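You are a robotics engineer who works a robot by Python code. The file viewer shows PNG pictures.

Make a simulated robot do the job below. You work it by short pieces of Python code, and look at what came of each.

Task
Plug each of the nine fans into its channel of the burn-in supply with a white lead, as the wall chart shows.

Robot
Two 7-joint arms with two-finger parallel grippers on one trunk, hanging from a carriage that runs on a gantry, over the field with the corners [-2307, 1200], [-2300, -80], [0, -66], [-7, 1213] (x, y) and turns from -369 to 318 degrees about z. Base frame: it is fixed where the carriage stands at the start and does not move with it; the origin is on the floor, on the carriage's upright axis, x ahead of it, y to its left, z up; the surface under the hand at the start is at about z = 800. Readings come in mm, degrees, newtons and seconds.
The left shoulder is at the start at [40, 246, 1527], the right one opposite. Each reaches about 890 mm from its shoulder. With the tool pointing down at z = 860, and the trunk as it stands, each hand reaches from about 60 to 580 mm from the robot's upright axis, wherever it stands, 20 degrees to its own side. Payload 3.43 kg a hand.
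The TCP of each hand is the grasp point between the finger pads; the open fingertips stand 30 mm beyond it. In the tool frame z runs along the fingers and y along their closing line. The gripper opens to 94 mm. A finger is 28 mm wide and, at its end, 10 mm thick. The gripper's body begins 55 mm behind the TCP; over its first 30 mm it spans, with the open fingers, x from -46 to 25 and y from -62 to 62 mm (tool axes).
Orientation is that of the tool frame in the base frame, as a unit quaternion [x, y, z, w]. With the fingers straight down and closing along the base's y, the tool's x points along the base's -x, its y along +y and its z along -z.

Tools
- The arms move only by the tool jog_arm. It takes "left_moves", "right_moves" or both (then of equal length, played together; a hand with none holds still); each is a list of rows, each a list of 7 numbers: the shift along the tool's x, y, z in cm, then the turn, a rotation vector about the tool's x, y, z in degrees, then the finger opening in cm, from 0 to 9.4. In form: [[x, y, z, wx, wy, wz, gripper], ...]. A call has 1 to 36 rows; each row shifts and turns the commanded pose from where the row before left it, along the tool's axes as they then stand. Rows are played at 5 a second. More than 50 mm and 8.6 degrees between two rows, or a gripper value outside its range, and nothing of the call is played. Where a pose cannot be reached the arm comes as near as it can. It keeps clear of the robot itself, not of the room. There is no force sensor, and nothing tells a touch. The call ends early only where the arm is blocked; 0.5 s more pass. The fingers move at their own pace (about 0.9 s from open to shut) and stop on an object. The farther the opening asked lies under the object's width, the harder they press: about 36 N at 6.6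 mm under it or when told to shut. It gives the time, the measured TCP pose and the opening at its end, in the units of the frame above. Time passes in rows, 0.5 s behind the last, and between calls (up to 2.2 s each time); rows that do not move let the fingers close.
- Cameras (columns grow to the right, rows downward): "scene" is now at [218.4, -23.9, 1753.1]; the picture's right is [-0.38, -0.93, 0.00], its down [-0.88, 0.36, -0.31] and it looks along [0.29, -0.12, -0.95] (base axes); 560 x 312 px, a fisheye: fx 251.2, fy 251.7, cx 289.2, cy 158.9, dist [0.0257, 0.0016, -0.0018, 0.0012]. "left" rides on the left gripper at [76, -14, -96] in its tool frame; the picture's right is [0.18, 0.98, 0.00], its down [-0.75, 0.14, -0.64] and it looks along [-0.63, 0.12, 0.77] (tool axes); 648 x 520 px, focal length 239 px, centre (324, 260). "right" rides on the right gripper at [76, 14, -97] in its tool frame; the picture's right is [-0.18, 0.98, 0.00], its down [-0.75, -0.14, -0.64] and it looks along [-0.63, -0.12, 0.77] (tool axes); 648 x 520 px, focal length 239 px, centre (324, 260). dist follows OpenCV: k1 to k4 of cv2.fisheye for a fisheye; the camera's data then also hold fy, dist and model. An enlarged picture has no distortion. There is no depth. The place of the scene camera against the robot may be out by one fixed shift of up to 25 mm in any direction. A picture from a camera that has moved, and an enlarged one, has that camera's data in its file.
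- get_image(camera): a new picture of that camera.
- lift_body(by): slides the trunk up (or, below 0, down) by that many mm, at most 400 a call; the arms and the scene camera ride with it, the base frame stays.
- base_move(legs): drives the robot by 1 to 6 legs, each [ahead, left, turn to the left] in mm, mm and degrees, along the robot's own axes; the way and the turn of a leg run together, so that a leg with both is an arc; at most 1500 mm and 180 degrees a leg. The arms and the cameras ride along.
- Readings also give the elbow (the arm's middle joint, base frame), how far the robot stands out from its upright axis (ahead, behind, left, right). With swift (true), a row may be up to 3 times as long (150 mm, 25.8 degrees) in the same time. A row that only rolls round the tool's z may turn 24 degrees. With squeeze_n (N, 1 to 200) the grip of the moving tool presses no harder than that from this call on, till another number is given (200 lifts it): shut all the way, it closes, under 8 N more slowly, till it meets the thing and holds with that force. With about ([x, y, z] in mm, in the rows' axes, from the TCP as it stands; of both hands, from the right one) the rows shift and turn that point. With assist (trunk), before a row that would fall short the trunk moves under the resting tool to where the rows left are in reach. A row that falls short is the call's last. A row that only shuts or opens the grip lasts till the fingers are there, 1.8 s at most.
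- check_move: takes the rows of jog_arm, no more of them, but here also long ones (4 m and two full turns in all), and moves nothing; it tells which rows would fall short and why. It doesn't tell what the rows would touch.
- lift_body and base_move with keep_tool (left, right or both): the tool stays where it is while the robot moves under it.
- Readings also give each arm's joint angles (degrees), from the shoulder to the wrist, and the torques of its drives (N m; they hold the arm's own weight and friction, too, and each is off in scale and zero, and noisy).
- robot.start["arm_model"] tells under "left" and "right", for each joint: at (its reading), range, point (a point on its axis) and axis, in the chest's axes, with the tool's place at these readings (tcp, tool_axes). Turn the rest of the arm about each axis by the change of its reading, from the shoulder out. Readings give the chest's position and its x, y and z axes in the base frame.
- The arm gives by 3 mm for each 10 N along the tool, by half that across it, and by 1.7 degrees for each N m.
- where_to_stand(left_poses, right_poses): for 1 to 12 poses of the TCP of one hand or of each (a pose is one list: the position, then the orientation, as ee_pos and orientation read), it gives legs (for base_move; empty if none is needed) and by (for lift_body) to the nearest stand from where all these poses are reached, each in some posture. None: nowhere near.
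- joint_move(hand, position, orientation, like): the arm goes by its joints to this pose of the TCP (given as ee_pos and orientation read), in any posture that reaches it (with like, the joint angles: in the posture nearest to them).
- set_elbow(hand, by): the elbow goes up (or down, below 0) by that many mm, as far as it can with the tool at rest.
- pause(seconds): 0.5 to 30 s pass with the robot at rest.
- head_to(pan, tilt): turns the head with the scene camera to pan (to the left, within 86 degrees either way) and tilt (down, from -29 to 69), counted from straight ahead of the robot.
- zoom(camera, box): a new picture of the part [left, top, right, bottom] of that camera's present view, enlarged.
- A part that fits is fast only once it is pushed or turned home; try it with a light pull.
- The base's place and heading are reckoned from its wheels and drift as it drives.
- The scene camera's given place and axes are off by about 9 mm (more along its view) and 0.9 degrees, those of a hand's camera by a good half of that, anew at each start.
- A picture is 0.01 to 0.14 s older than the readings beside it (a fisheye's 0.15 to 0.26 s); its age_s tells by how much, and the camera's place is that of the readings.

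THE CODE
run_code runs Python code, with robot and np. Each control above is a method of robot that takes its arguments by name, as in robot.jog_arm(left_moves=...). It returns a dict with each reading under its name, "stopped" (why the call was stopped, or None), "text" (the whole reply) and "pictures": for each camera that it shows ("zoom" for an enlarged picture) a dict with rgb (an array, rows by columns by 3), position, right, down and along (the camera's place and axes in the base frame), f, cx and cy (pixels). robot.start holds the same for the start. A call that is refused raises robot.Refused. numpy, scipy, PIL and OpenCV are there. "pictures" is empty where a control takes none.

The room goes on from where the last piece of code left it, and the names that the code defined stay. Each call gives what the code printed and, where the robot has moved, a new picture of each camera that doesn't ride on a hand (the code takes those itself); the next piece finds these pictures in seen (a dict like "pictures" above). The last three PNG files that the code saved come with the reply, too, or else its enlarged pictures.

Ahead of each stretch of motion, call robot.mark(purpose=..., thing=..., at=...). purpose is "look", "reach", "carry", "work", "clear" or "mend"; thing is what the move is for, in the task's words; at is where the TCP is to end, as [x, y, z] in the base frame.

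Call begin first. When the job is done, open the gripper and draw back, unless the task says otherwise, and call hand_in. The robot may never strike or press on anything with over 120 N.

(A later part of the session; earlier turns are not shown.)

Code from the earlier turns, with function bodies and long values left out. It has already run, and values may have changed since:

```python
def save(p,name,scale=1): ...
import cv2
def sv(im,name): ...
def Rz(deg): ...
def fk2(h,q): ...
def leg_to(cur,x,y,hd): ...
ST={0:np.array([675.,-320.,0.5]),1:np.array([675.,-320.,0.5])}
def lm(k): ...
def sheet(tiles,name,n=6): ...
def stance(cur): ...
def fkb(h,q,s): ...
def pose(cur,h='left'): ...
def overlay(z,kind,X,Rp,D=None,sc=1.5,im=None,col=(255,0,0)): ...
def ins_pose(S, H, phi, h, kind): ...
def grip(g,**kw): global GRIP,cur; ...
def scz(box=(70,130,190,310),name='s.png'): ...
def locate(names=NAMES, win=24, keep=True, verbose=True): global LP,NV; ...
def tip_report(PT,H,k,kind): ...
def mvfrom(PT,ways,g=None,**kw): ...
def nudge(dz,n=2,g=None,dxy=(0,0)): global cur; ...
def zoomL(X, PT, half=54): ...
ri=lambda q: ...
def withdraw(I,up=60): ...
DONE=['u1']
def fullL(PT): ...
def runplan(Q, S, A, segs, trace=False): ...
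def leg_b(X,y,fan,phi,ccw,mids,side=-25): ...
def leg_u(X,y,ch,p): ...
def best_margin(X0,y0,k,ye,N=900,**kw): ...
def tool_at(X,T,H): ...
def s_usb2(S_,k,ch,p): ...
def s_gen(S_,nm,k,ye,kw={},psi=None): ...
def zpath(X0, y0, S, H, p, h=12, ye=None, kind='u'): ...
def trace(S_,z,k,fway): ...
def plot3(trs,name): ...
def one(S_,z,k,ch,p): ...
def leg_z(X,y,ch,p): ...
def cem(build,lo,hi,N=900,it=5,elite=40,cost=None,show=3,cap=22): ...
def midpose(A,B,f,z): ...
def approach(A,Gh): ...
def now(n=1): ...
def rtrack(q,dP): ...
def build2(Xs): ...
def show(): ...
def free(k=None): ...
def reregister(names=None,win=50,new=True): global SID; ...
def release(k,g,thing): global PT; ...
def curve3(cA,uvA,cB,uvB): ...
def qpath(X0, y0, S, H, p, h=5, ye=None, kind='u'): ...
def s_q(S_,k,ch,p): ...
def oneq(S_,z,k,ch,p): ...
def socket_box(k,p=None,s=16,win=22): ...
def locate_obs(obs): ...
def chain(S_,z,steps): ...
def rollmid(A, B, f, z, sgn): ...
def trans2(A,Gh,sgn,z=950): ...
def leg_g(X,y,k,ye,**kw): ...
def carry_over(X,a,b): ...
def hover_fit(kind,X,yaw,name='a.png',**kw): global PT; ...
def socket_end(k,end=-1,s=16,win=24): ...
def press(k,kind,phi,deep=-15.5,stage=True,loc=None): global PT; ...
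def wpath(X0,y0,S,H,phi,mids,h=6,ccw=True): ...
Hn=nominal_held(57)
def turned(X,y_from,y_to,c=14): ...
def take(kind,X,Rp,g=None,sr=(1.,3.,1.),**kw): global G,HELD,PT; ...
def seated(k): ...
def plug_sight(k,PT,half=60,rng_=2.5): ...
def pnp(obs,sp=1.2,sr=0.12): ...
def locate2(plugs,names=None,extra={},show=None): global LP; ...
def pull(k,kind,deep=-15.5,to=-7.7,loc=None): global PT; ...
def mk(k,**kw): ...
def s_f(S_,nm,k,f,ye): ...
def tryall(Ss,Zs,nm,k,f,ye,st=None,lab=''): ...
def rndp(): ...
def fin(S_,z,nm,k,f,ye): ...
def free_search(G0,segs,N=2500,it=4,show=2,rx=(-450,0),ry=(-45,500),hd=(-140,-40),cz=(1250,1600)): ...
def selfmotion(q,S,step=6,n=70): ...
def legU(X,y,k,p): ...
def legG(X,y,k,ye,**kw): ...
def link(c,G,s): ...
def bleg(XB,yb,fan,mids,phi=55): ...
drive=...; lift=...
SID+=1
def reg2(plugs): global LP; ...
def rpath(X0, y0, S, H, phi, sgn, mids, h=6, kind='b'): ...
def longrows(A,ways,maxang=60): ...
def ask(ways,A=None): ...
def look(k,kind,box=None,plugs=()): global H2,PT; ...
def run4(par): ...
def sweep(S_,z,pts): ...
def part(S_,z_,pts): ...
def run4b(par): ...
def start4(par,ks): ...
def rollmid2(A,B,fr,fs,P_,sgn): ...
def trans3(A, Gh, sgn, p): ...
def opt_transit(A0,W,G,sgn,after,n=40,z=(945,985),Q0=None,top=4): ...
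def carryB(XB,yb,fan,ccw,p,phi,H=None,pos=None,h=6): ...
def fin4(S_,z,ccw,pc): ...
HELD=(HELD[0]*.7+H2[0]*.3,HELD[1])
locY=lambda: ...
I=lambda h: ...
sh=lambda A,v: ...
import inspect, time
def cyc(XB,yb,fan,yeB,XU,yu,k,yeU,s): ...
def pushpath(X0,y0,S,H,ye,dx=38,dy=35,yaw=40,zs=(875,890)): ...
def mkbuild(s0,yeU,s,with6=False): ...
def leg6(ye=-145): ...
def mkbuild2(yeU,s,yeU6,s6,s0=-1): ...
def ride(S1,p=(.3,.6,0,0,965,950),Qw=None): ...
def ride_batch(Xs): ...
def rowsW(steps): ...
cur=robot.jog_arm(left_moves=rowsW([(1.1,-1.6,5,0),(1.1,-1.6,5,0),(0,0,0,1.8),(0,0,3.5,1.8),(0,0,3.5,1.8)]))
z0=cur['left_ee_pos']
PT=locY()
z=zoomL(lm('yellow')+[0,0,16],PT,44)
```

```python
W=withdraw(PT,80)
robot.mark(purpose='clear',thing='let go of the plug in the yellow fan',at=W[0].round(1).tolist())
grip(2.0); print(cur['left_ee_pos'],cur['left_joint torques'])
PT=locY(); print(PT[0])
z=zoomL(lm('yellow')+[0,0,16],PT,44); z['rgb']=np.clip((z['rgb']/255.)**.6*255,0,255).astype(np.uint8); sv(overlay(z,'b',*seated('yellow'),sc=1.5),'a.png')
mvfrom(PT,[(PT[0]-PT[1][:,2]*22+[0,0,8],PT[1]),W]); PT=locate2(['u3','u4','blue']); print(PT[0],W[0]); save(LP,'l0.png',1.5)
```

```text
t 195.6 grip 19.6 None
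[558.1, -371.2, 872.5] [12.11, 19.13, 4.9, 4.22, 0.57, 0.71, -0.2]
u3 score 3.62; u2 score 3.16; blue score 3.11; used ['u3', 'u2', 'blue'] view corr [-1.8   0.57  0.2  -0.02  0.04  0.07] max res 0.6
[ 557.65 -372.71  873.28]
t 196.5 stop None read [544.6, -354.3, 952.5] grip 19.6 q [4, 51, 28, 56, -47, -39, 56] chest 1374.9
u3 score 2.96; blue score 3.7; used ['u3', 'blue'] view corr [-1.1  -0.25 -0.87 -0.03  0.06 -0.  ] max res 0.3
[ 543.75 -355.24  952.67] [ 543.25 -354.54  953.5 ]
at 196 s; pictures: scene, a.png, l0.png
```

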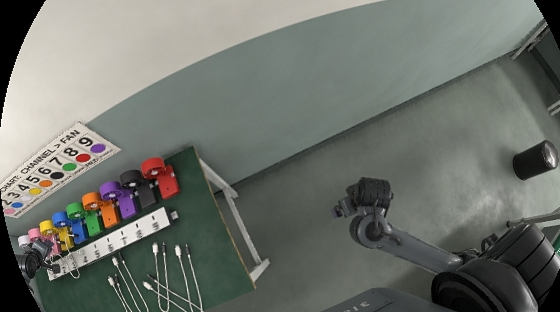

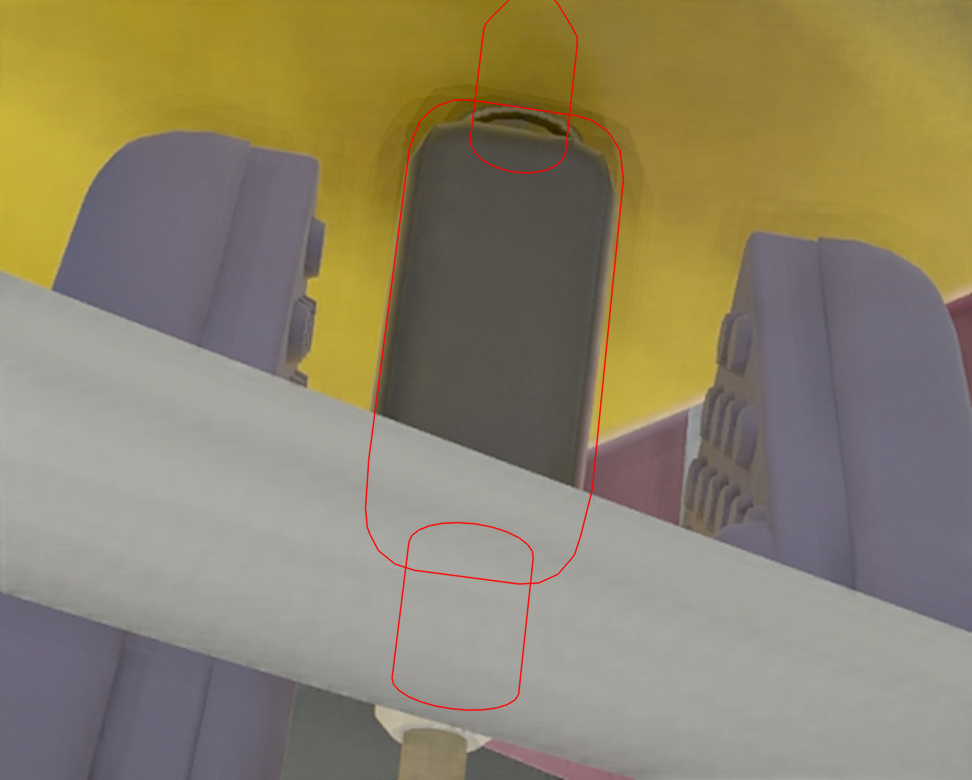

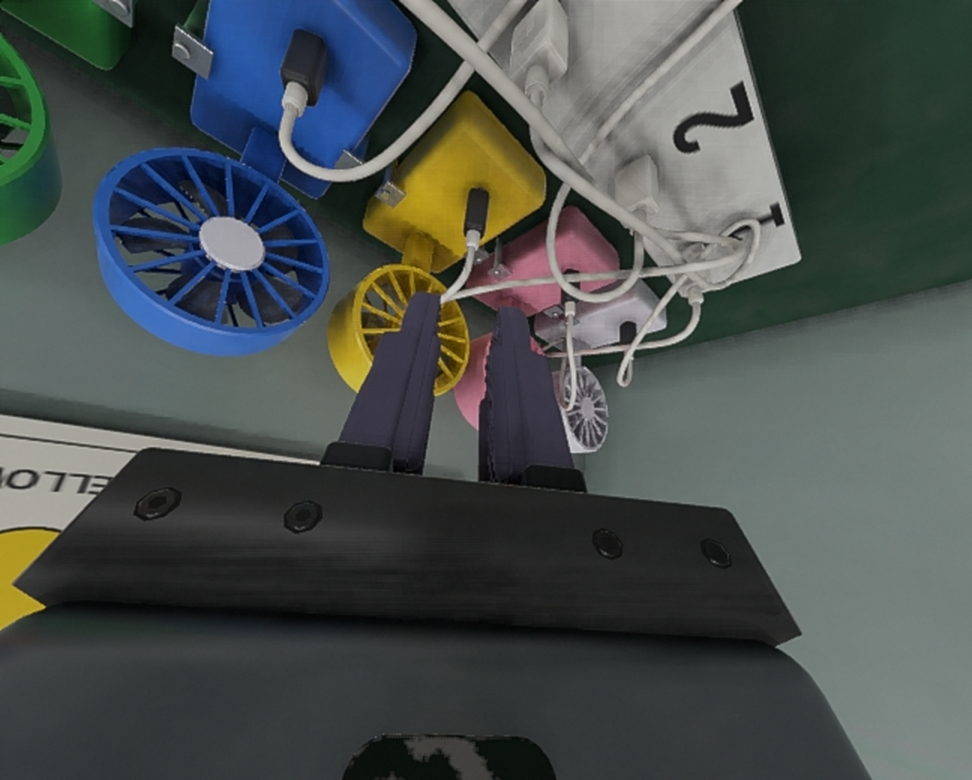

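```python
tl=[]
for k,h in (('blue',40),('yellow',30),('pink',26),('white',22)):
    z=zoomL(lm(k)+[0,0,12],PT,h); z['rgb']=np.clip((z['rgb']/255.)**.7*255,0,255).astype(np.uint8); tl.append(cv2.resize(overlay(z,'b',*seated(k),sc=1),(648,520)))
    c=z['position']; print(k,'elev',np.degrees(np.arctan2(c[2]-826,np.hypot(*(c-lm(k))[:2]))).round(1), np.linalg.norm(c-lm(k)).round())
sheet(tl,'a.png',2)
```

```text
blue elev 53.6 205.0
yellow elev 47.0 226.0
pink elev 36.8 276.0
white elev 28.8 343.0
at 196 s; pictures: a.png
```

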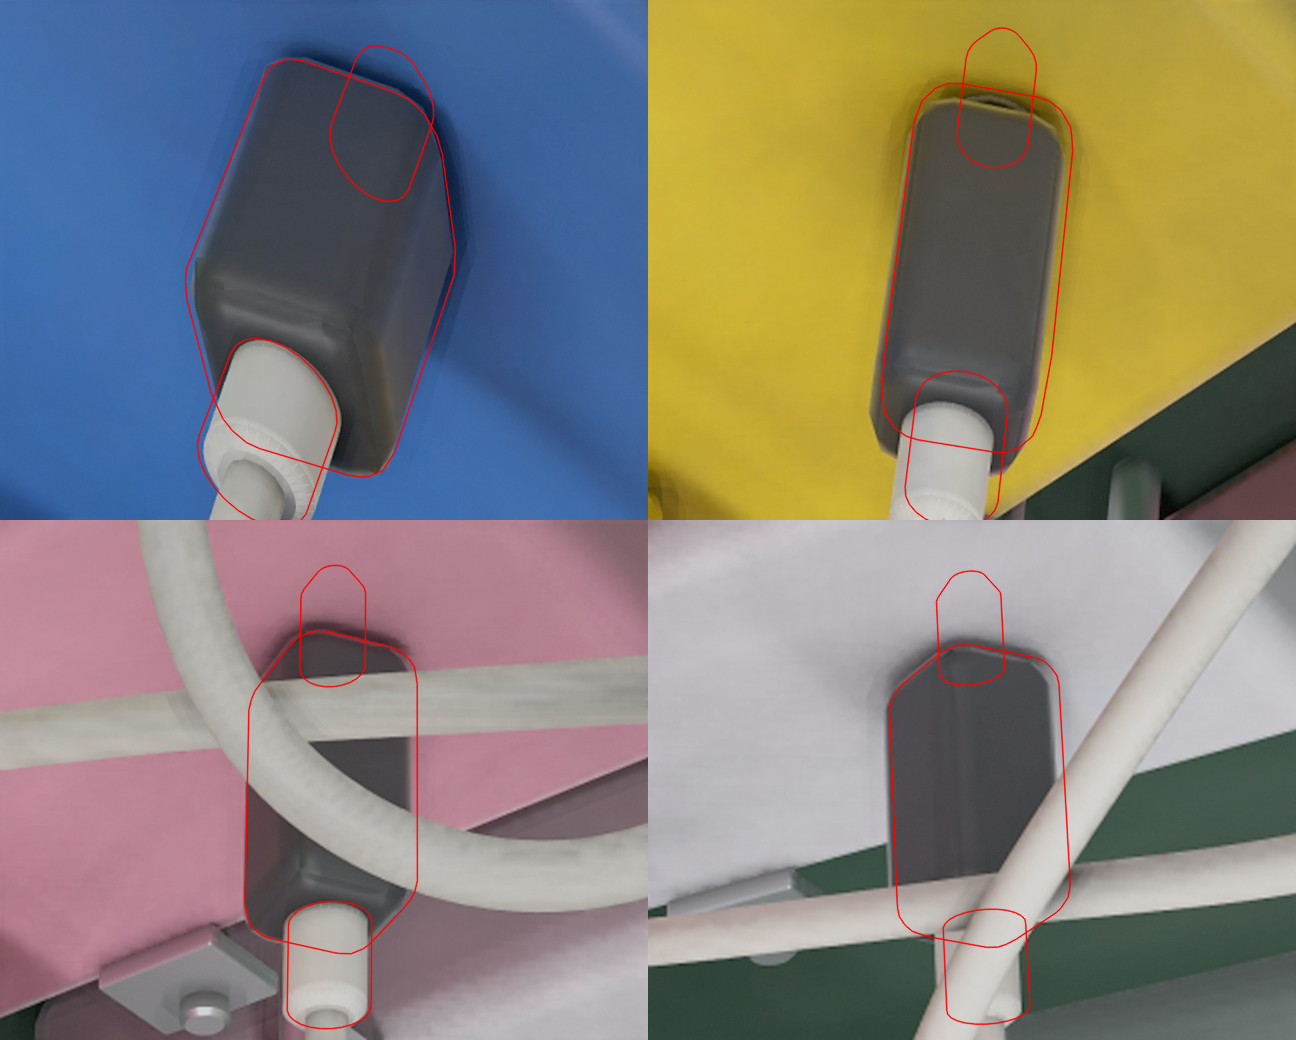

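```python
zs_=scz((0,205,90,295)); LW=fullL(PT)
GY=ins_pose(lm('yellow'),HELD,53,-9.36+4,'b')
def radial(q,S):
    p,t,pts=fkb('left',q,S); return pts
Q,S=now(8); S1=S.copy()+np.array([[0,0,0,0],[0,0,0,-60],[0,0,0,-120],[60,0,0,0],[100,0,0,0],[80,-40,0,0],[60,-60,0,0],[100,-60,0,30]])
m,Qe,tr=runplan(Q,S,PT,[('b',S1),('p',[GY])],True)
for i in range(8): print(ri(S1[i]),[int(t[0][i]) for t in tr],ri(Qe[i]))
```

```text
[-221, 120, -94, 1375] [36, 21] [24, 49, 13, 24, -31, -26, 36]
[-221, 120, -94, 1315] [27, 27] [14, 51, 20, 42, -41, -35, 48]
[-221, 120, -94, 1255] [16, 16] [11, 54, 26, 51, -50, -40, 56]
[-161, 120, -94, 1375] [34, 34] [6, 45, 18, 51, -34, -35, 51]
[-121, 120, -94, 1375] [33, 33] [1, 42, 18, 62, -33, -40, 57]
[-141, 80, -94, 1375] [31, 31] [-6, 42, 25, 65, -36, -38, 56]
[-161, 60, -94, 1375] [30, 30] [-8, 43, 28, 63, -37, -35, 55]
[-121, 60, -94, 1405] [35, 36] [-10, 39, 24, 67, -31, -36, 55]
at 196 s; pictures: s.png
```

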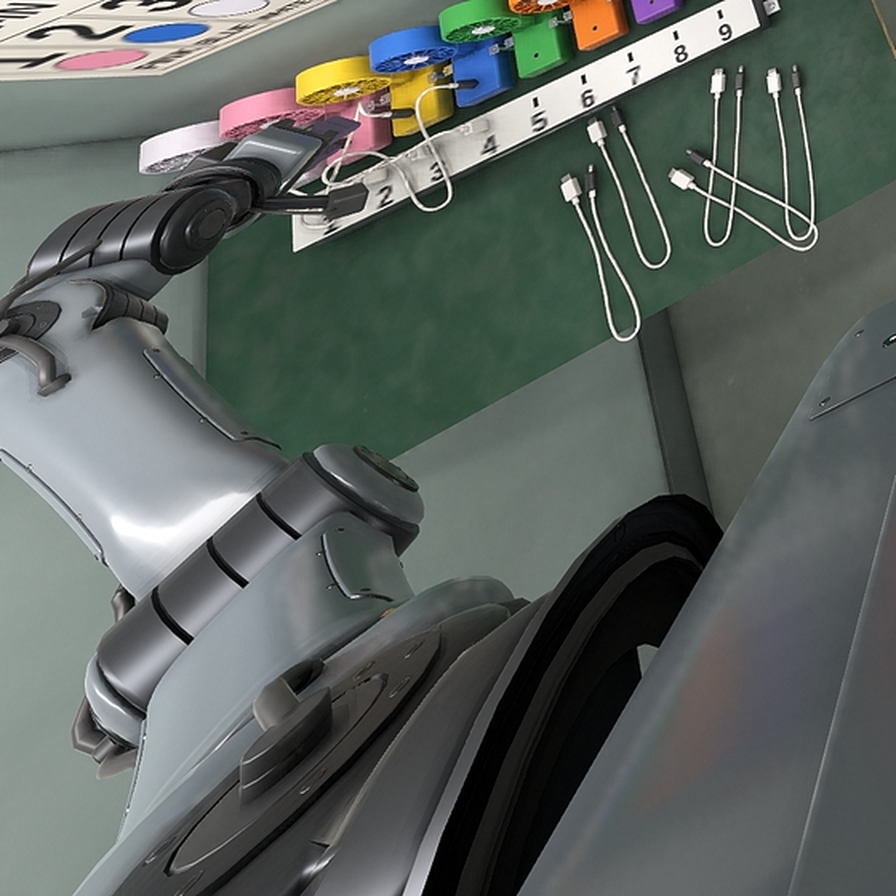

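```python
DONE.remove('yellow')
robot.mark(purpose='mend',thing='stand closer to press the round plug home in the yellow fan',at=PT[0].round(1).tolist())
drive(-121,120,-94.1)
ST[SID+1]=ST[SID].copy(); SID+=1
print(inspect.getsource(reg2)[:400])
reg2(['blue','u3','pink','white']); PT=locate2(['blue','u3','pink','white'],show='b.png'); print(PT[0],cur['left_ee_pos'],ST[SID]); save(LP,'l0.png',1.5)
```

```text
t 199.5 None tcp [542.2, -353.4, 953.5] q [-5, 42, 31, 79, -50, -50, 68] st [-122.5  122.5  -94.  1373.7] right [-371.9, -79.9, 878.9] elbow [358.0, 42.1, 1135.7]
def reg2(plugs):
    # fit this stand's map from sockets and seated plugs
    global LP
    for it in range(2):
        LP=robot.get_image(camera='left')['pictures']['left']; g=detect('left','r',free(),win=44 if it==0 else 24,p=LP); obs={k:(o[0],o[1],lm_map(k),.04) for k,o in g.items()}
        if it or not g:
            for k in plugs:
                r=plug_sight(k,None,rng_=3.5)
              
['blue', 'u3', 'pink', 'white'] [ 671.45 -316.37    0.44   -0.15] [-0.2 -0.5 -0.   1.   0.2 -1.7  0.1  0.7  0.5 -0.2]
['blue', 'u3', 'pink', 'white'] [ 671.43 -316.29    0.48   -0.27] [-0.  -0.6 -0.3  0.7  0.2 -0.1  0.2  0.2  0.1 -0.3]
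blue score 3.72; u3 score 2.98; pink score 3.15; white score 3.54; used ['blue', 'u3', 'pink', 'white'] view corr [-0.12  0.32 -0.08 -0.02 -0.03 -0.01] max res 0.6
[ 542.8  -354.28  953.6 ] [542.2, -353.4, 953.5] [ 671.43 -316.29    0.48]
at 199 s; pictures: scene, b.png, l0.png
```

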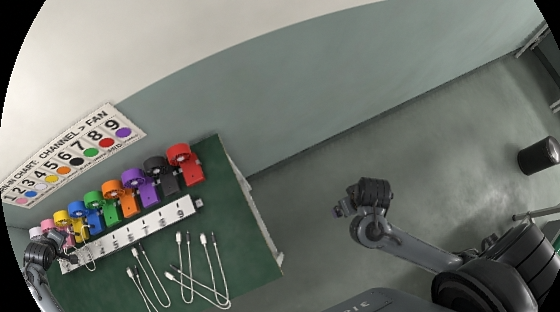

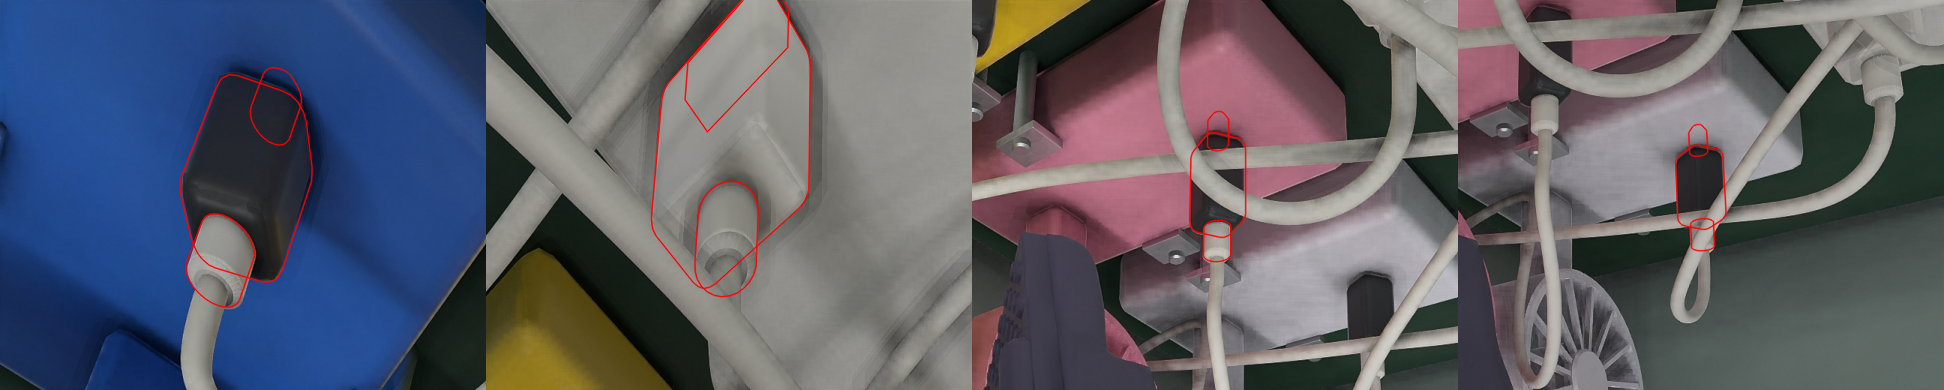

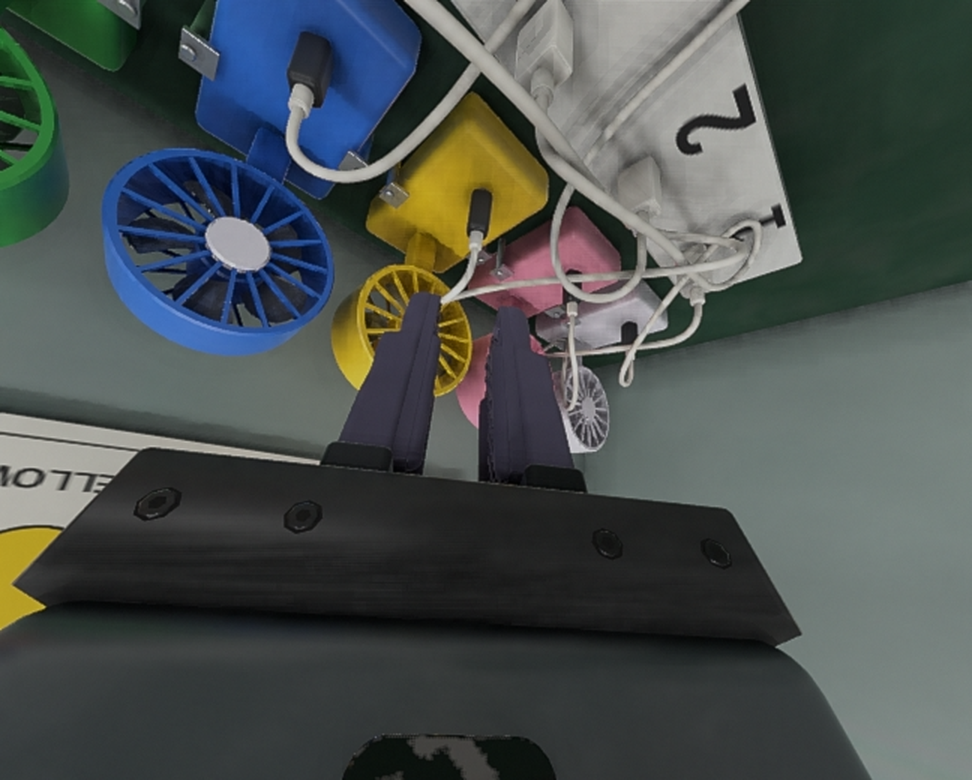

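```python
GY=ins_pose(lm('yellow'),Hn,53,-9.36+5,'b')
robot.mark(purpose='mend',thing='take hold of the round plug standing proud in the yellow fan',at=GY[0].round(1).tolist())
mvfrom(PT,[(GY[0]-GY[1][:,2]*22+[0,0,8],GY[1]),GY],g=2.2)
PT=locate2(['blue','u3','u2'],names=[]); print(PT[0],GY[0])
def seatview(k,name='a.png',half=44):
    kind='u' if k[0]=='u' else 'b'
    z=zoomL(lm(k)+[0,0,16],PT,half); z['rgb']=np.clip((z['rgb']/255.)**.6*255,0,255).astype(np.uint8); sv(np.hstack([overlay(z,kind,*seated(k),sc=1.5)[:,160:810],cv2.resize(z['rgb'],None,fx=1.5,fy=1.5,interpolation=cv2.INTER_CUBIC)[:,160:810]]),name)
seatview('yellow'); save(LP,'l0.png',1.5)
```

```text
t 201.0 stop None read [558.1, -370.9, 864.9] grip 21.8 q [1, 42, 18, 62, -31, -40, 57] chest 1373.7
blue score 3.4; u3 score 3.44; u2 score 3.38; used ['blue', 'u3', 'u2'] view corr [-0.93  0.84 -0.23  0.03 -0.03  0.06] max res 0.6
[ 558.24 -371.48  865.96] [ 557.28 -370.83  866.75]
at 201 s; pictures: scene, a.png, l0.png
```

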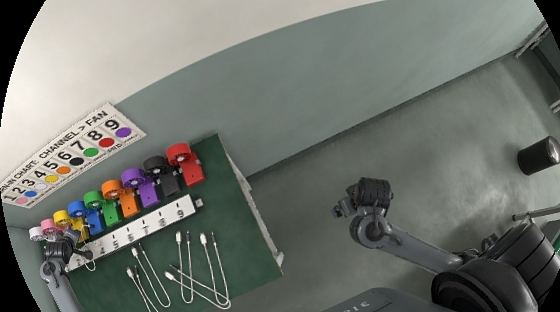

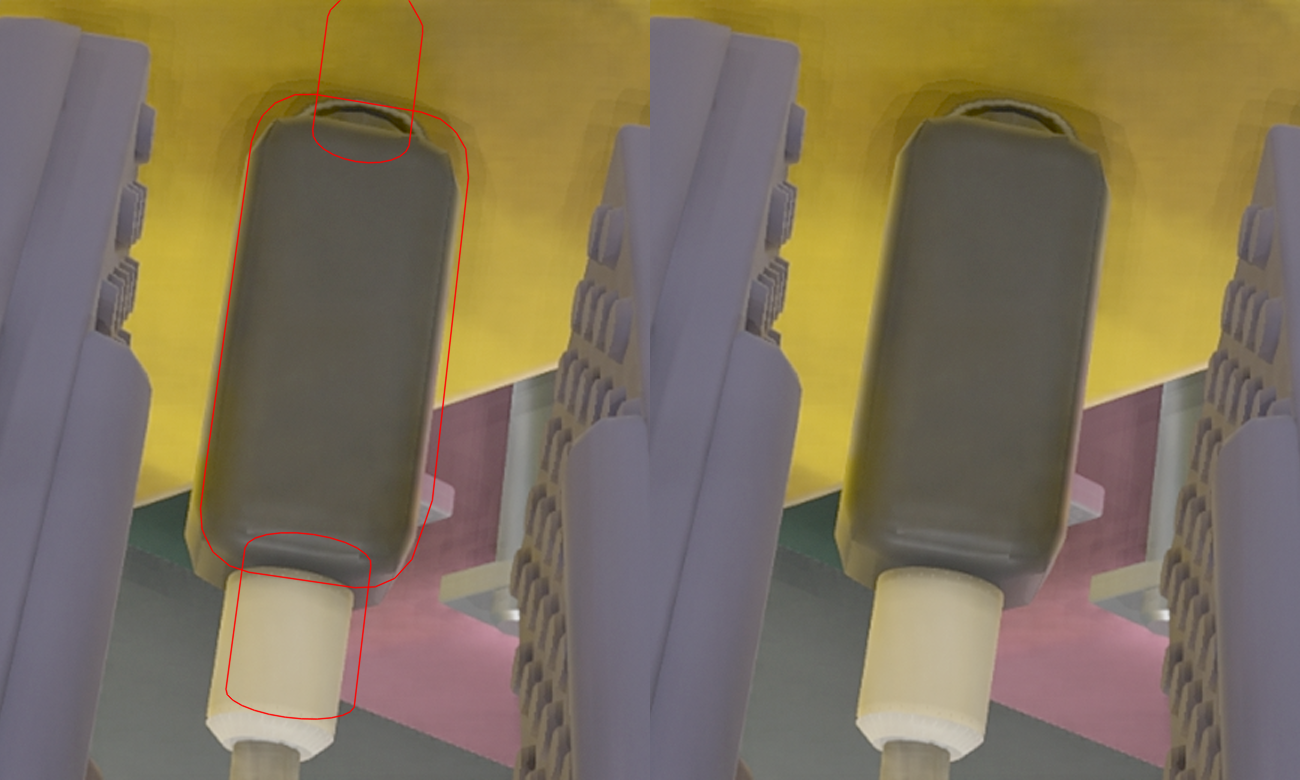

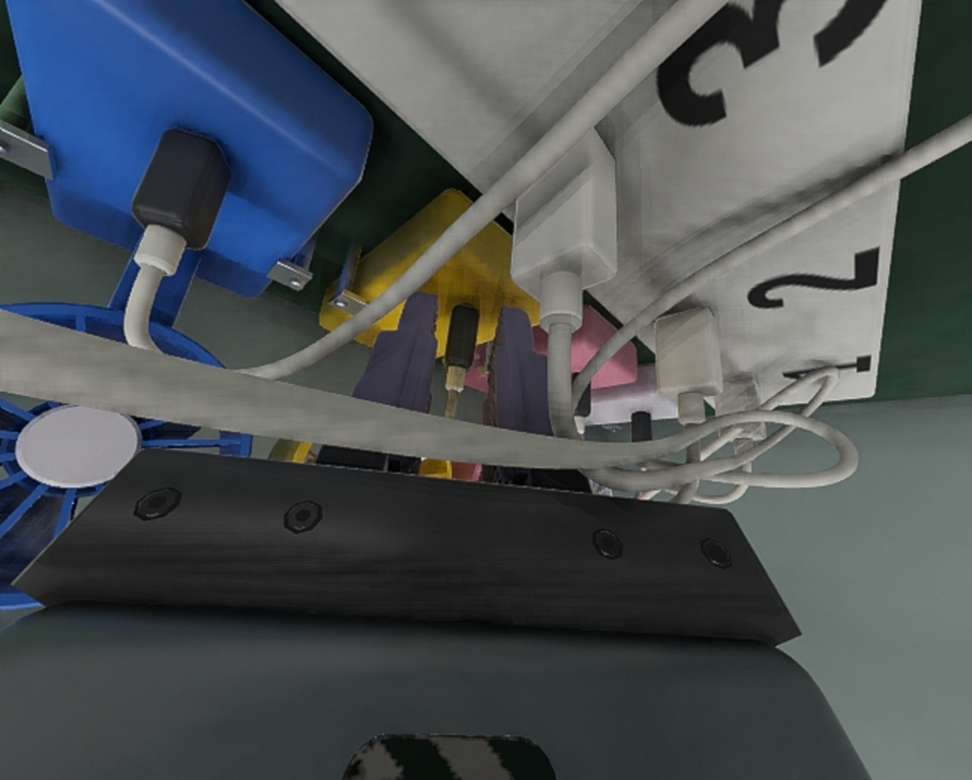

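```python
robot.mark(purpose='work',thing='press the round plug home in the yellow fan',at=(PT[0]-[0,0,1.5]).round(1).tolist())
grip(0.); print(cur['left_ee_pos'],cur['left_joint torques'])
nudge(-8.,n=3,dxy=(-.5,.8))
PT=locate2(['blue','u3','u2'],names=[]); print(PT[0]); seatview('yellow')
```

```text
t 201.7 grip 10.6 None
[558.1, -370.9, 864.9] [9.35, 17.09, 9.11, 4.27, 0.95, 0.5, -0.17]
t 202.6 stop None read [558.8, -371.3, 865.2] grip 10.6 torq [5.94, 11.63, 5.06, 2.25, 0.07, 0.38, -0.07]
blue score 3.54; u3 score 3.46; u2 score 3.34; used ['blue', 'u3', 'u2'] view corr [-1.52  0.57 -0.25  0.01 -0.02  0.05] max res 0.5
[ 557.92 -371.25  864.72]
at 203 s; pictures: scene, a.png
```

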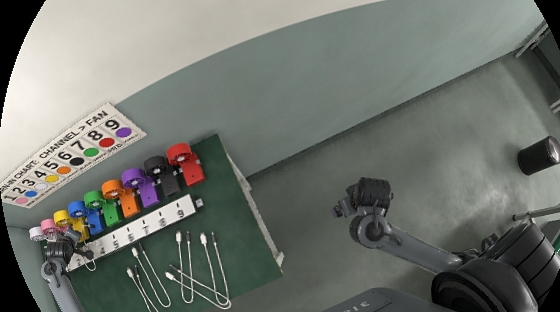

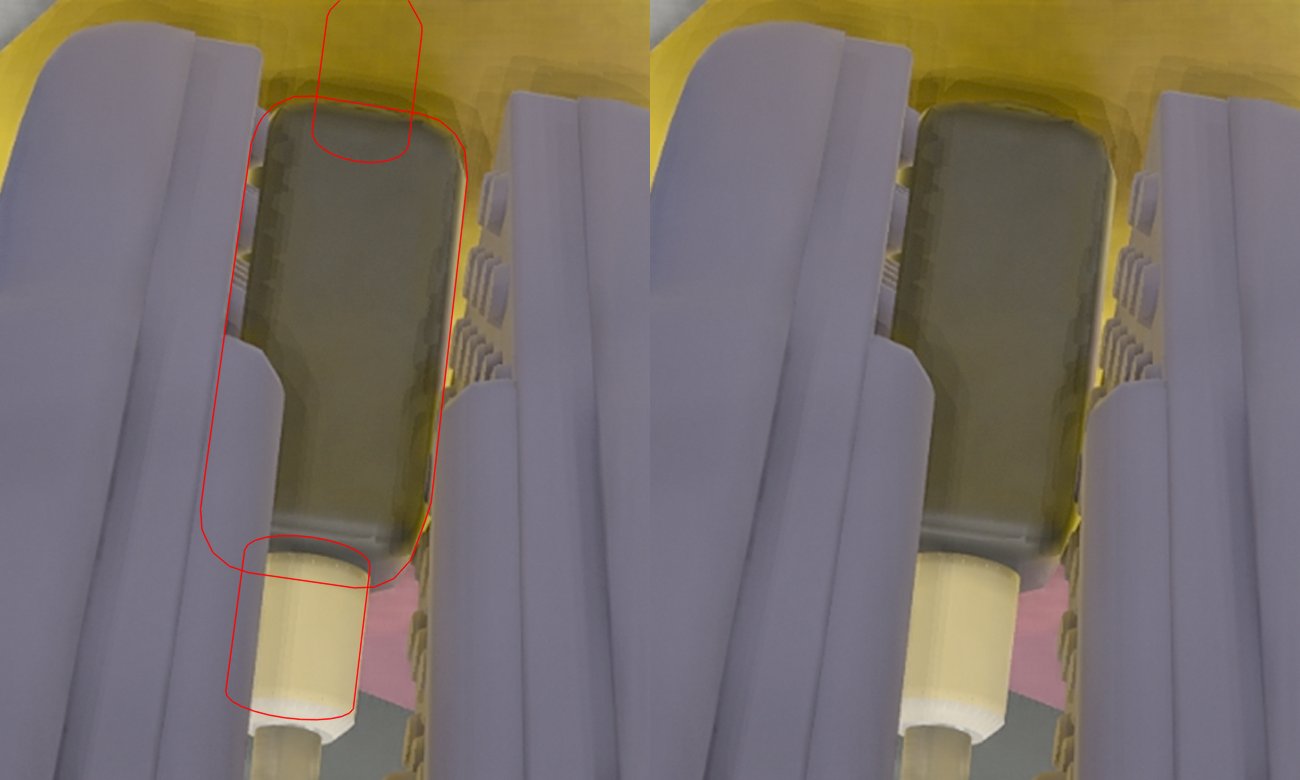

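```python
nudge(-4.5,n=2,dxy=(-.5,.8))
PT=locate2(['blue','u3','u2'],names=[]); print(PT[0]); seatview('yellow')
```

```text
t 203.2 stop None read [558.7, -371.0, 864.9] grip 10.6 torq [2.78, 8.42, 2.95, -0.36, -0.17, -0.26, -0.22]
blue score 3.5; u3 score 3.47; u2 score 3.3; used ['blue', 'u3', 'u2'] view corr [-0.34  0.51 -1.16  0.02 -0.05  0.04] max res 0.5
[ 558.01 -371.05  864.43]
at 203 s; pictures: scene, a.png
```

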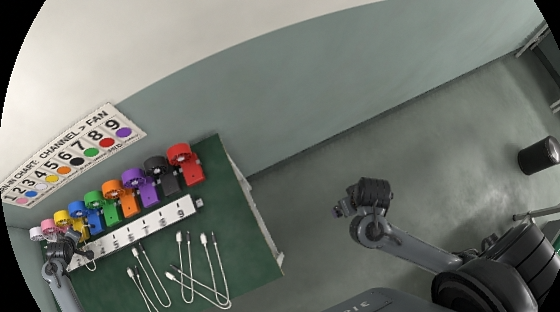

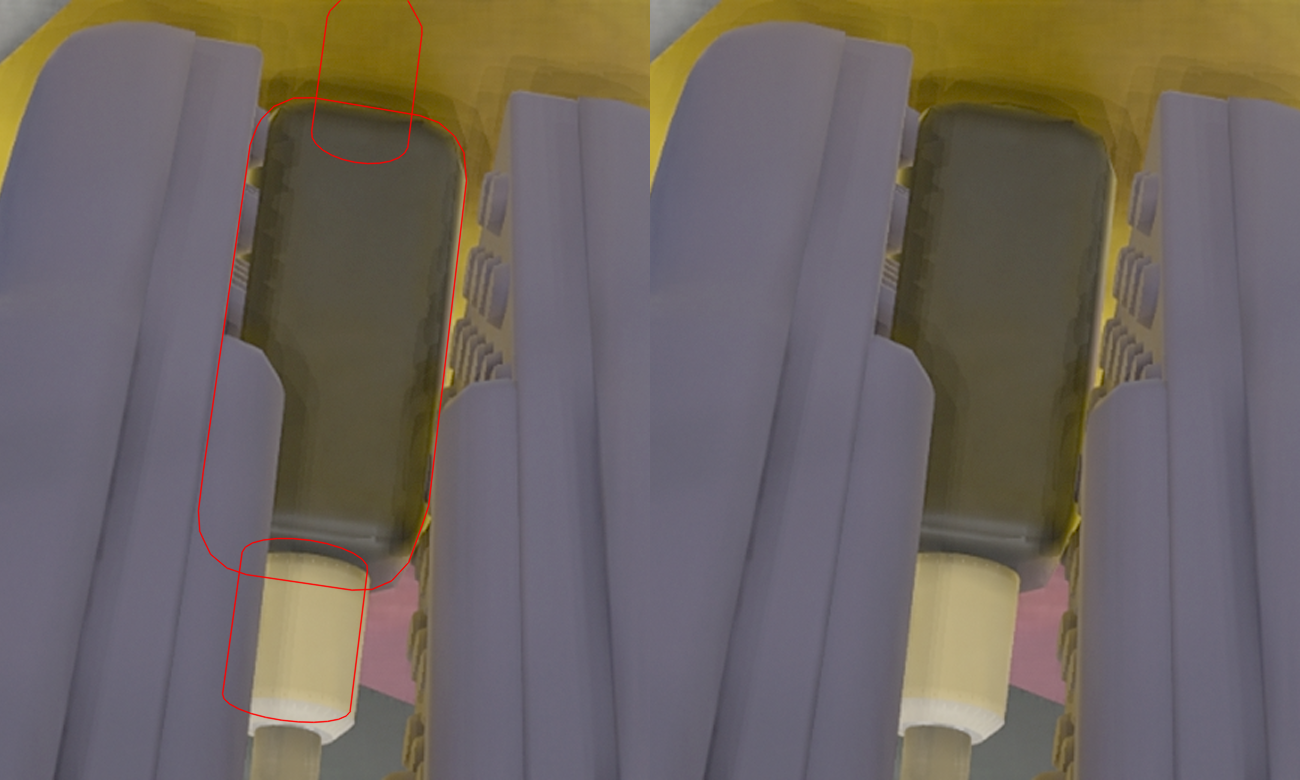

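```python
robot.mark(purpose='work',thing='light pull on the plug in the yellow fan',at=(PT[0]+[0,0,.5]).round(1).tolist())
nudge(13.5,n=3,dxy=(.5,-.8))
PT=locate2(['blue','u3','u2'],names=[]); print(PT[0]); seatview('yellow')
```

```text
t 204.0 stop None read [558.8, -371.5, 865.4] grip 10.6 torq [11.05, 17.8, 9.66, 5.56, 0.31, 0.56, -0.17]
blue score 3.49; u3 score 3.48; u2 score 3.27; used ['blue', 'u3', 'u2'] view corr [ 0.14  0.52 -0.64  0.02 -0.05  0.07] max res 0.6
[ 557.98 -371.52  864.8 ]
at 204 s; pictures: scene, a.png
```

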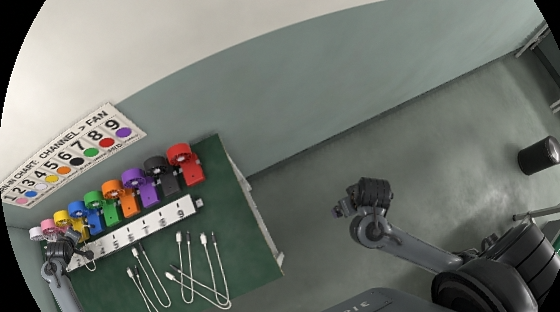

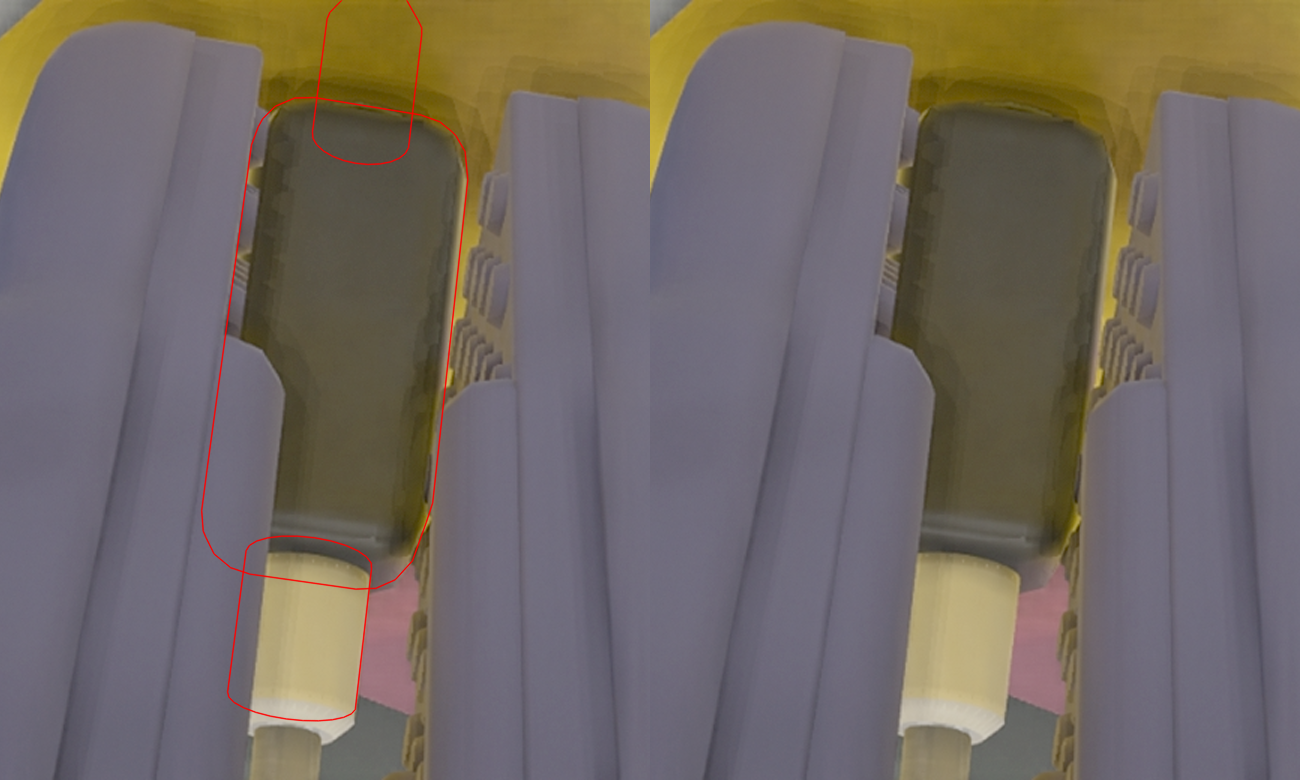

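```python
W=withdraw(PT,85)
robot.mark(purpose='clear',thing='let go of the plug in the yellow fan',at=W[0].round(1).tolist())
grip(2.0); print(cur['left_ee_pos'],cur['left_joint torques'])
PT=locate2(['blue','u3','u2'],names=[]); print(PT[0]); seatview('yellow')
```

```text
t 205.0 grip 19.8 None
[556.4, -369.1, 866.7] [10.24, 17.01, 8.89, 4.44, 0.84, 0.53, -0.13]
blue score 3.44; u3 score 3.47; u2 score 3.36; used ['blue', 'u3', 'u2'] view corr [-0.42  0.68 -1.45 -0.    0.01  0.02] max res 0.2
[ 557.01 -370.81  866.99]
at 205 s; pictures: scene, a.png
```

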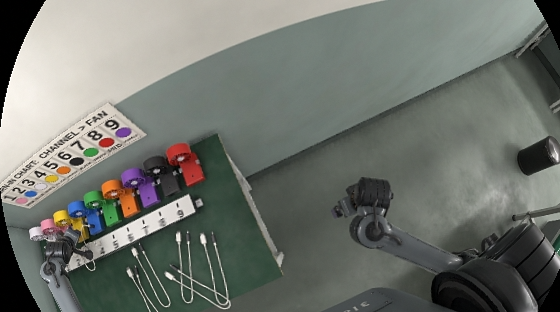

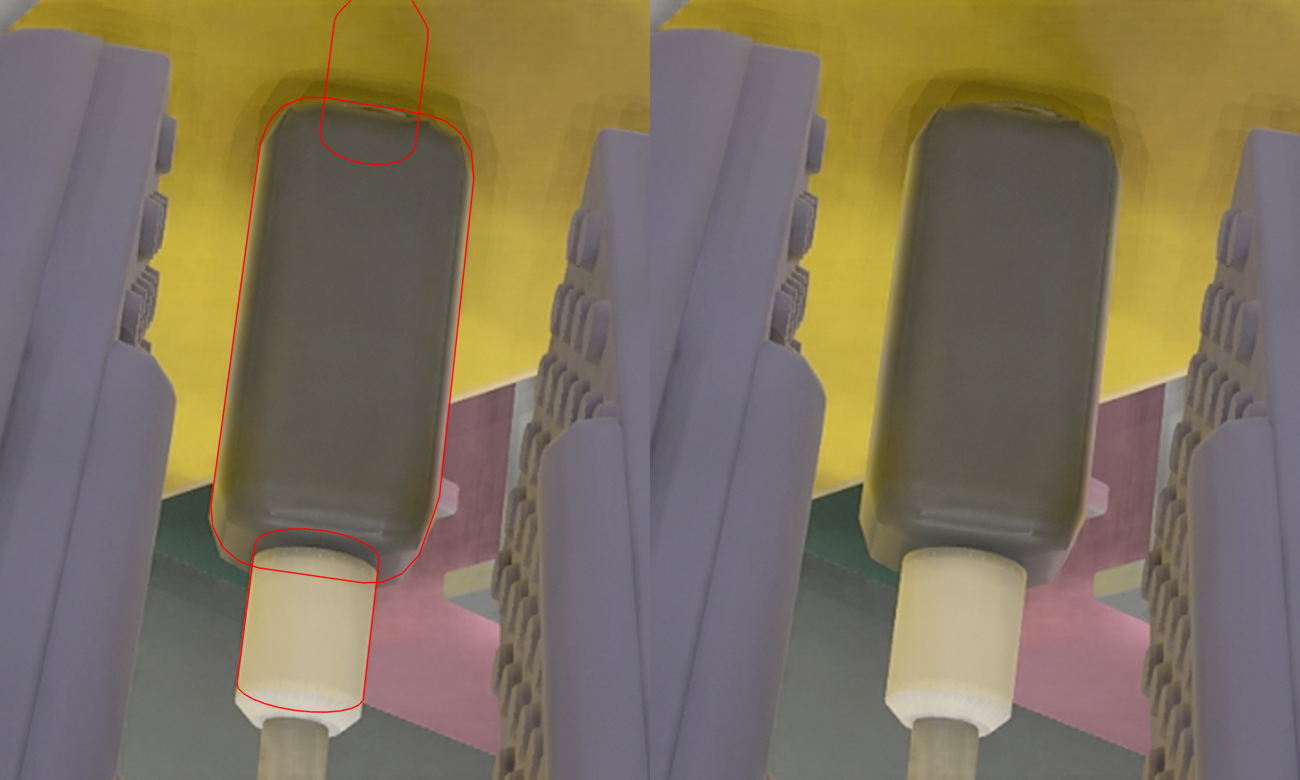

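```python
DONE.append('yellow')
mvfrom(PT,[(PT[0]-PT[1][:,2]*22+[0,0,8],PT[1]),W]); PT=locate2(['u3','blue','pink','white']); print(PT[0],W[0])
tl=[]
for k,h in (('blue',40),('yellow',30),('pink',26),('u3',50)):
    z=zoomL(lm(k)+[0,0,12],PT,h); z['rgb']=np.clip((z['rgb']/255.)**.7*255,0,255).astype(np.uint8); tl.append(cv2.resize(overlay(z,'u' if k[0]=='u' else 'b',*seated(k),sc=1),(648,520)))
sheet(tl,'a.png',2)
QW=now()[0]
GB,segs5=cyc((362.5,-195),-7,'orange',-145,(425,-198),80,'u5',270,1)
G6,c6=leg6(); GU6,cU6=legG((370,-243),78,'u6',270); l56=link(segs5[-1][1],G6,-1)
after=segs5+[('p',l56),('p',c6),('p',link(c6,GU6,1)),('p',cU6)]
t0=time.time()
x,qs=cem(ride_batch,[-350,40,-92,1390,-.1,.3,-50,-20,-100],[-270,170,-68,1480,1.,1.1,60,60,60],N=90,it=6,elite=10,show=4,cost=lambda X:np.abs(X[:,8])*.01)
print(x.round(2),[ri(q) for q in qs],time.time()-t0)
```

```text
t 206.3 stop None read [542.4, -350.7, 952.4] grip 19.8 q [-7, 42, 31, 81, -48, -50, 69] chest 1374.9
u3 score 3.22; blue score 3.73; pink score 3.09; white score 3.52; used ['u3', 'blue', 'pink', 'white'] view corr [ 0.41  0.73 -0.62 -0.04 -0.06  0.03] max res 0.8
[ 542.82 -351.14  952.87] [ 542.93 -352.03  952.47]
[-310, 163, -88, 1442, 0, 0, 34, 11, -46] [15, 20, 45, 16, 22, 16, 40, 15] end [28, 38, -30, 47, -29, -62, 126]
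[-310, 162, -88, 1442, 0, 0, 42, 4, -50] [15, 19, 45, 16, 21, 15, 41, 15] end [27, 38, -29, 47, -28, -63, 125]
[-309, 168, -88, 1440, 0, 0, 40, 5, -47] [17, 20, 44, 15, 22, 16, 40, 15] end [29, 38, -31, 46, -29, -62, 126]
[-314, 166, -88, 1438, 0, 0, 26, 6, -49] [16, 19, 44, 16, 21, 15, 41, 15] end [27, 38, -28, 47, -26, -63, 122]
[-309.93  162.61  -88.39 1441.9     0.12    0.4    33.65   11.23  -46.33] [[22, 29, 126, 23, -28, -70, 78], [20, 37, -18, 48, -19, -32, 63], [27, 52, -80, 51, -8, -55, -32], [30, 33, -13, 33, -3, -57, 88], [17, 10, 94, 44, -52, -37, 130], [23, 40, -48, 70, -16, -49, 94], [42, 46, -102, 50, -27, -55, -8], [28, 38, -30, 47, -29, -62, 126]] 114.44496440887451
at 206 s; pictures: scene, a.png
```

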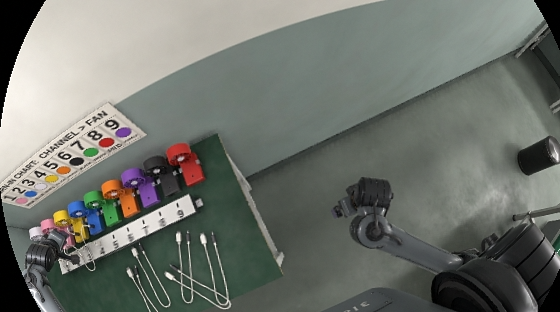

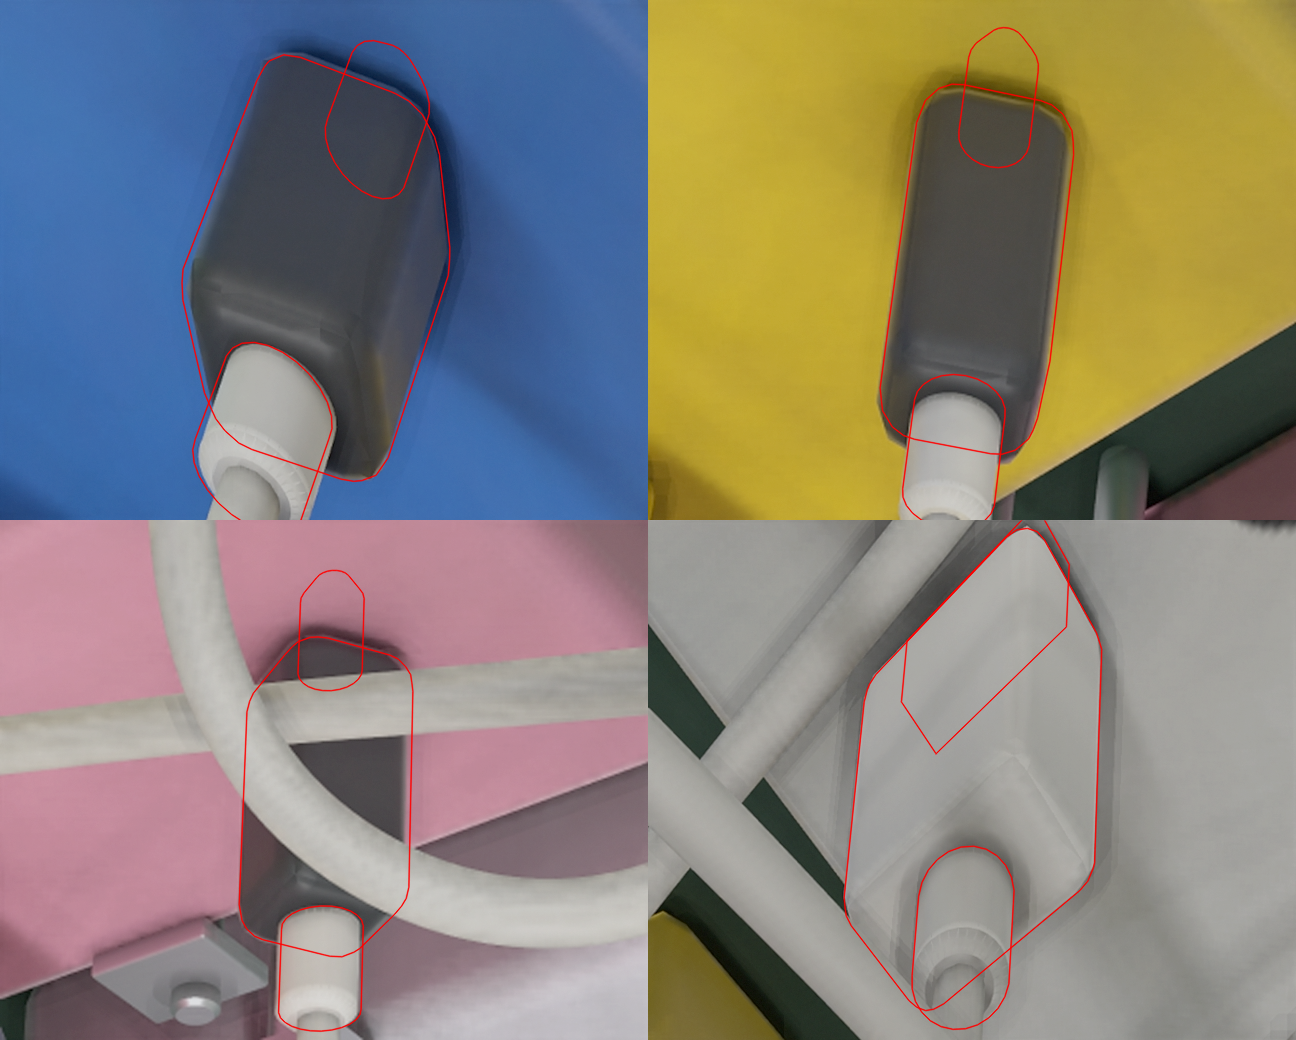

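```python
def jac(q,S,P=None):
    p,t,pts,ax=fk2('left',np.array(q,float)); B=Rz(S[2]); pt=p+t@np.array([0,0,45.])
    return B@np.cross(ax,pt-pts[:7]).T, B@np.array(ax).T
for q,S_ in (([24,48,18,22,-30,-27,30],[-221,120,-94,1375]),([1,42,18,62,-31,-40,57],[-122,122,-94,1374]),([30,33,-13,33,-3,-57,88],[-310,163,-88,1442]),([20,37,-18,48,-19,-32,63],[-310,163,-88,1442])):
    Jv,Jw=jac(q,S_)
    for K in ([1,1,1,1,1,1,1],[1,1,1,1,.15,.15,.15],[1,1,.6,.6,.08,.08,.08]):
        C=Jv@np.diag(1/np.array(K,float))@Jv.T; d=C@[0,0,-1]; print(q[3],K,(d/abs(d[2])).round(2), round(C[2,2]/1e5,2))
    print('torque per 10 N down',(Jv.T@[0,0,-10]/1000).round(2))
```

```text
22 [1, 1, 1, 1, 1, 1, 1] [-0.64  0.48 -1.  ] 6.22
22 [1, 1, 1, 1, 0.15, 0.15, 0.15] [-0.73  0.56 -1.  ] 7.2
22 [1, 1, 0.6, 0.6, 0.08, 0.08, 0.08] [-0.72  0.66 -1.  ] 9.24
torque per 10 N down [-4.02 -5.36 -1.39 -3.69 -0.8  -1.04 -0.  ]
62 [1, 1, 1, 1, 1, 1, 1] [-0.46  0.62 -1.  ] 6.39
62 [1, 1, 1, 1, 0.15, 0.15, 0.15] [-0.55  0.69 -1.  ] 7.47
62 [1, 1, 0.6, 0.6, 0.08, 0.08, 0.08] [-0.55  0.73 -1.  ] 9.93
torque per 10 N down [-4.23 -4.88 -2.76 -3.56 -1.19 -0.68 -0.  ]
33 [1, 1, 1, 1, 1, 1, 1] [-0.65  0.67 -1.  ] 4.48
33 [1, 1, 1, 1, 0.15, 0.15, 0.15] [-0.77  0.58 -1.  ] 5.21
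33 [1, 1, 0.6, 0.6, 0.08, 0.08, 0.08] [-0.77  0.59 -1.  ] 6.44
torque per 10 N down [-4.63 -3.87 -0.65 -2.58 -1.14 -0.07 -0.  ]
48 [1, 1, 1, 1, 1, 1, 1] [-0.45  0.82 -1.  ] 5.5
48 [1, 1, 1, 1, 0.15, 0.15, 0.15] [-0.56  0.88 -1.  ] 6.71
48 [1, 1, 0.6, 0.6, 0.08, 0.08, 0.08] [-0.55  0.93 -1.  ] 8.9
torque per 10 N down [-5.34 -3.22 -2.28 -2.98 -1.34 -0.59 -0.  ]
at 206 s; pictures: none, as the robot has not moved
```

```python
robot.mark(purpose='reach',thing="the round plug of the white lead for channel 5",at=GB[0].round(1).tolist())
lift(1440,keep=None) if False else None
cur=robot.lift_body(by=float(1440-stance(cur)[3])); show()
s=stance(cur); r=cur['robot x, y, heading']; print(r)
cur=robot.base_move(legs=[leg_to(cur,-308+(r[0]-s[0])*.5,160+(r[1]-s[1])*.5,-88.)]); show()
reregister(); PT=locate(free(),keep=False); print(PT[0],cur['left_ee_pos']); save(LP,'l0.png',1.5)
```

```text
t 207.6 None tcp [542.1, -351.6, 1016.6] q [-7, 42, 31, 81, -48, -50, 68] st [-122.9  122.1  -94.  1440.9] right [-372.1, -79.8, 944.8] elbow [357.2, 49.1, 1197.0]
[-126.3, 122.4, -93.9]
t 209.4 None tcp [406.0, -240.0, 1018.4] q [-7, 42, 31, 81, -48, -50, 68] st [-304.7  160.2  -88.1 1440. ] right [-532.2, -66.3, 944.2] elbow [179.5, 141.2, 1197.4]
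['u5', 'green'] ST [ 671.1  -317.1     0.34] res [-0.1 -0.   0.1  0. ]
['u5', 'green'] ST [ 671.13 -317.33    0.29] res [-0. -0.  0.  0.]
seen ['u5', 'green'] view corr [-0.21 -0.19  0.15  0.   -0.03  0.01] max res 0.2
[ 405.34 -242.22 1017.67] [406.0, -240.0, 1018.4]
at 209 s; pictures: scene, l0.png
```

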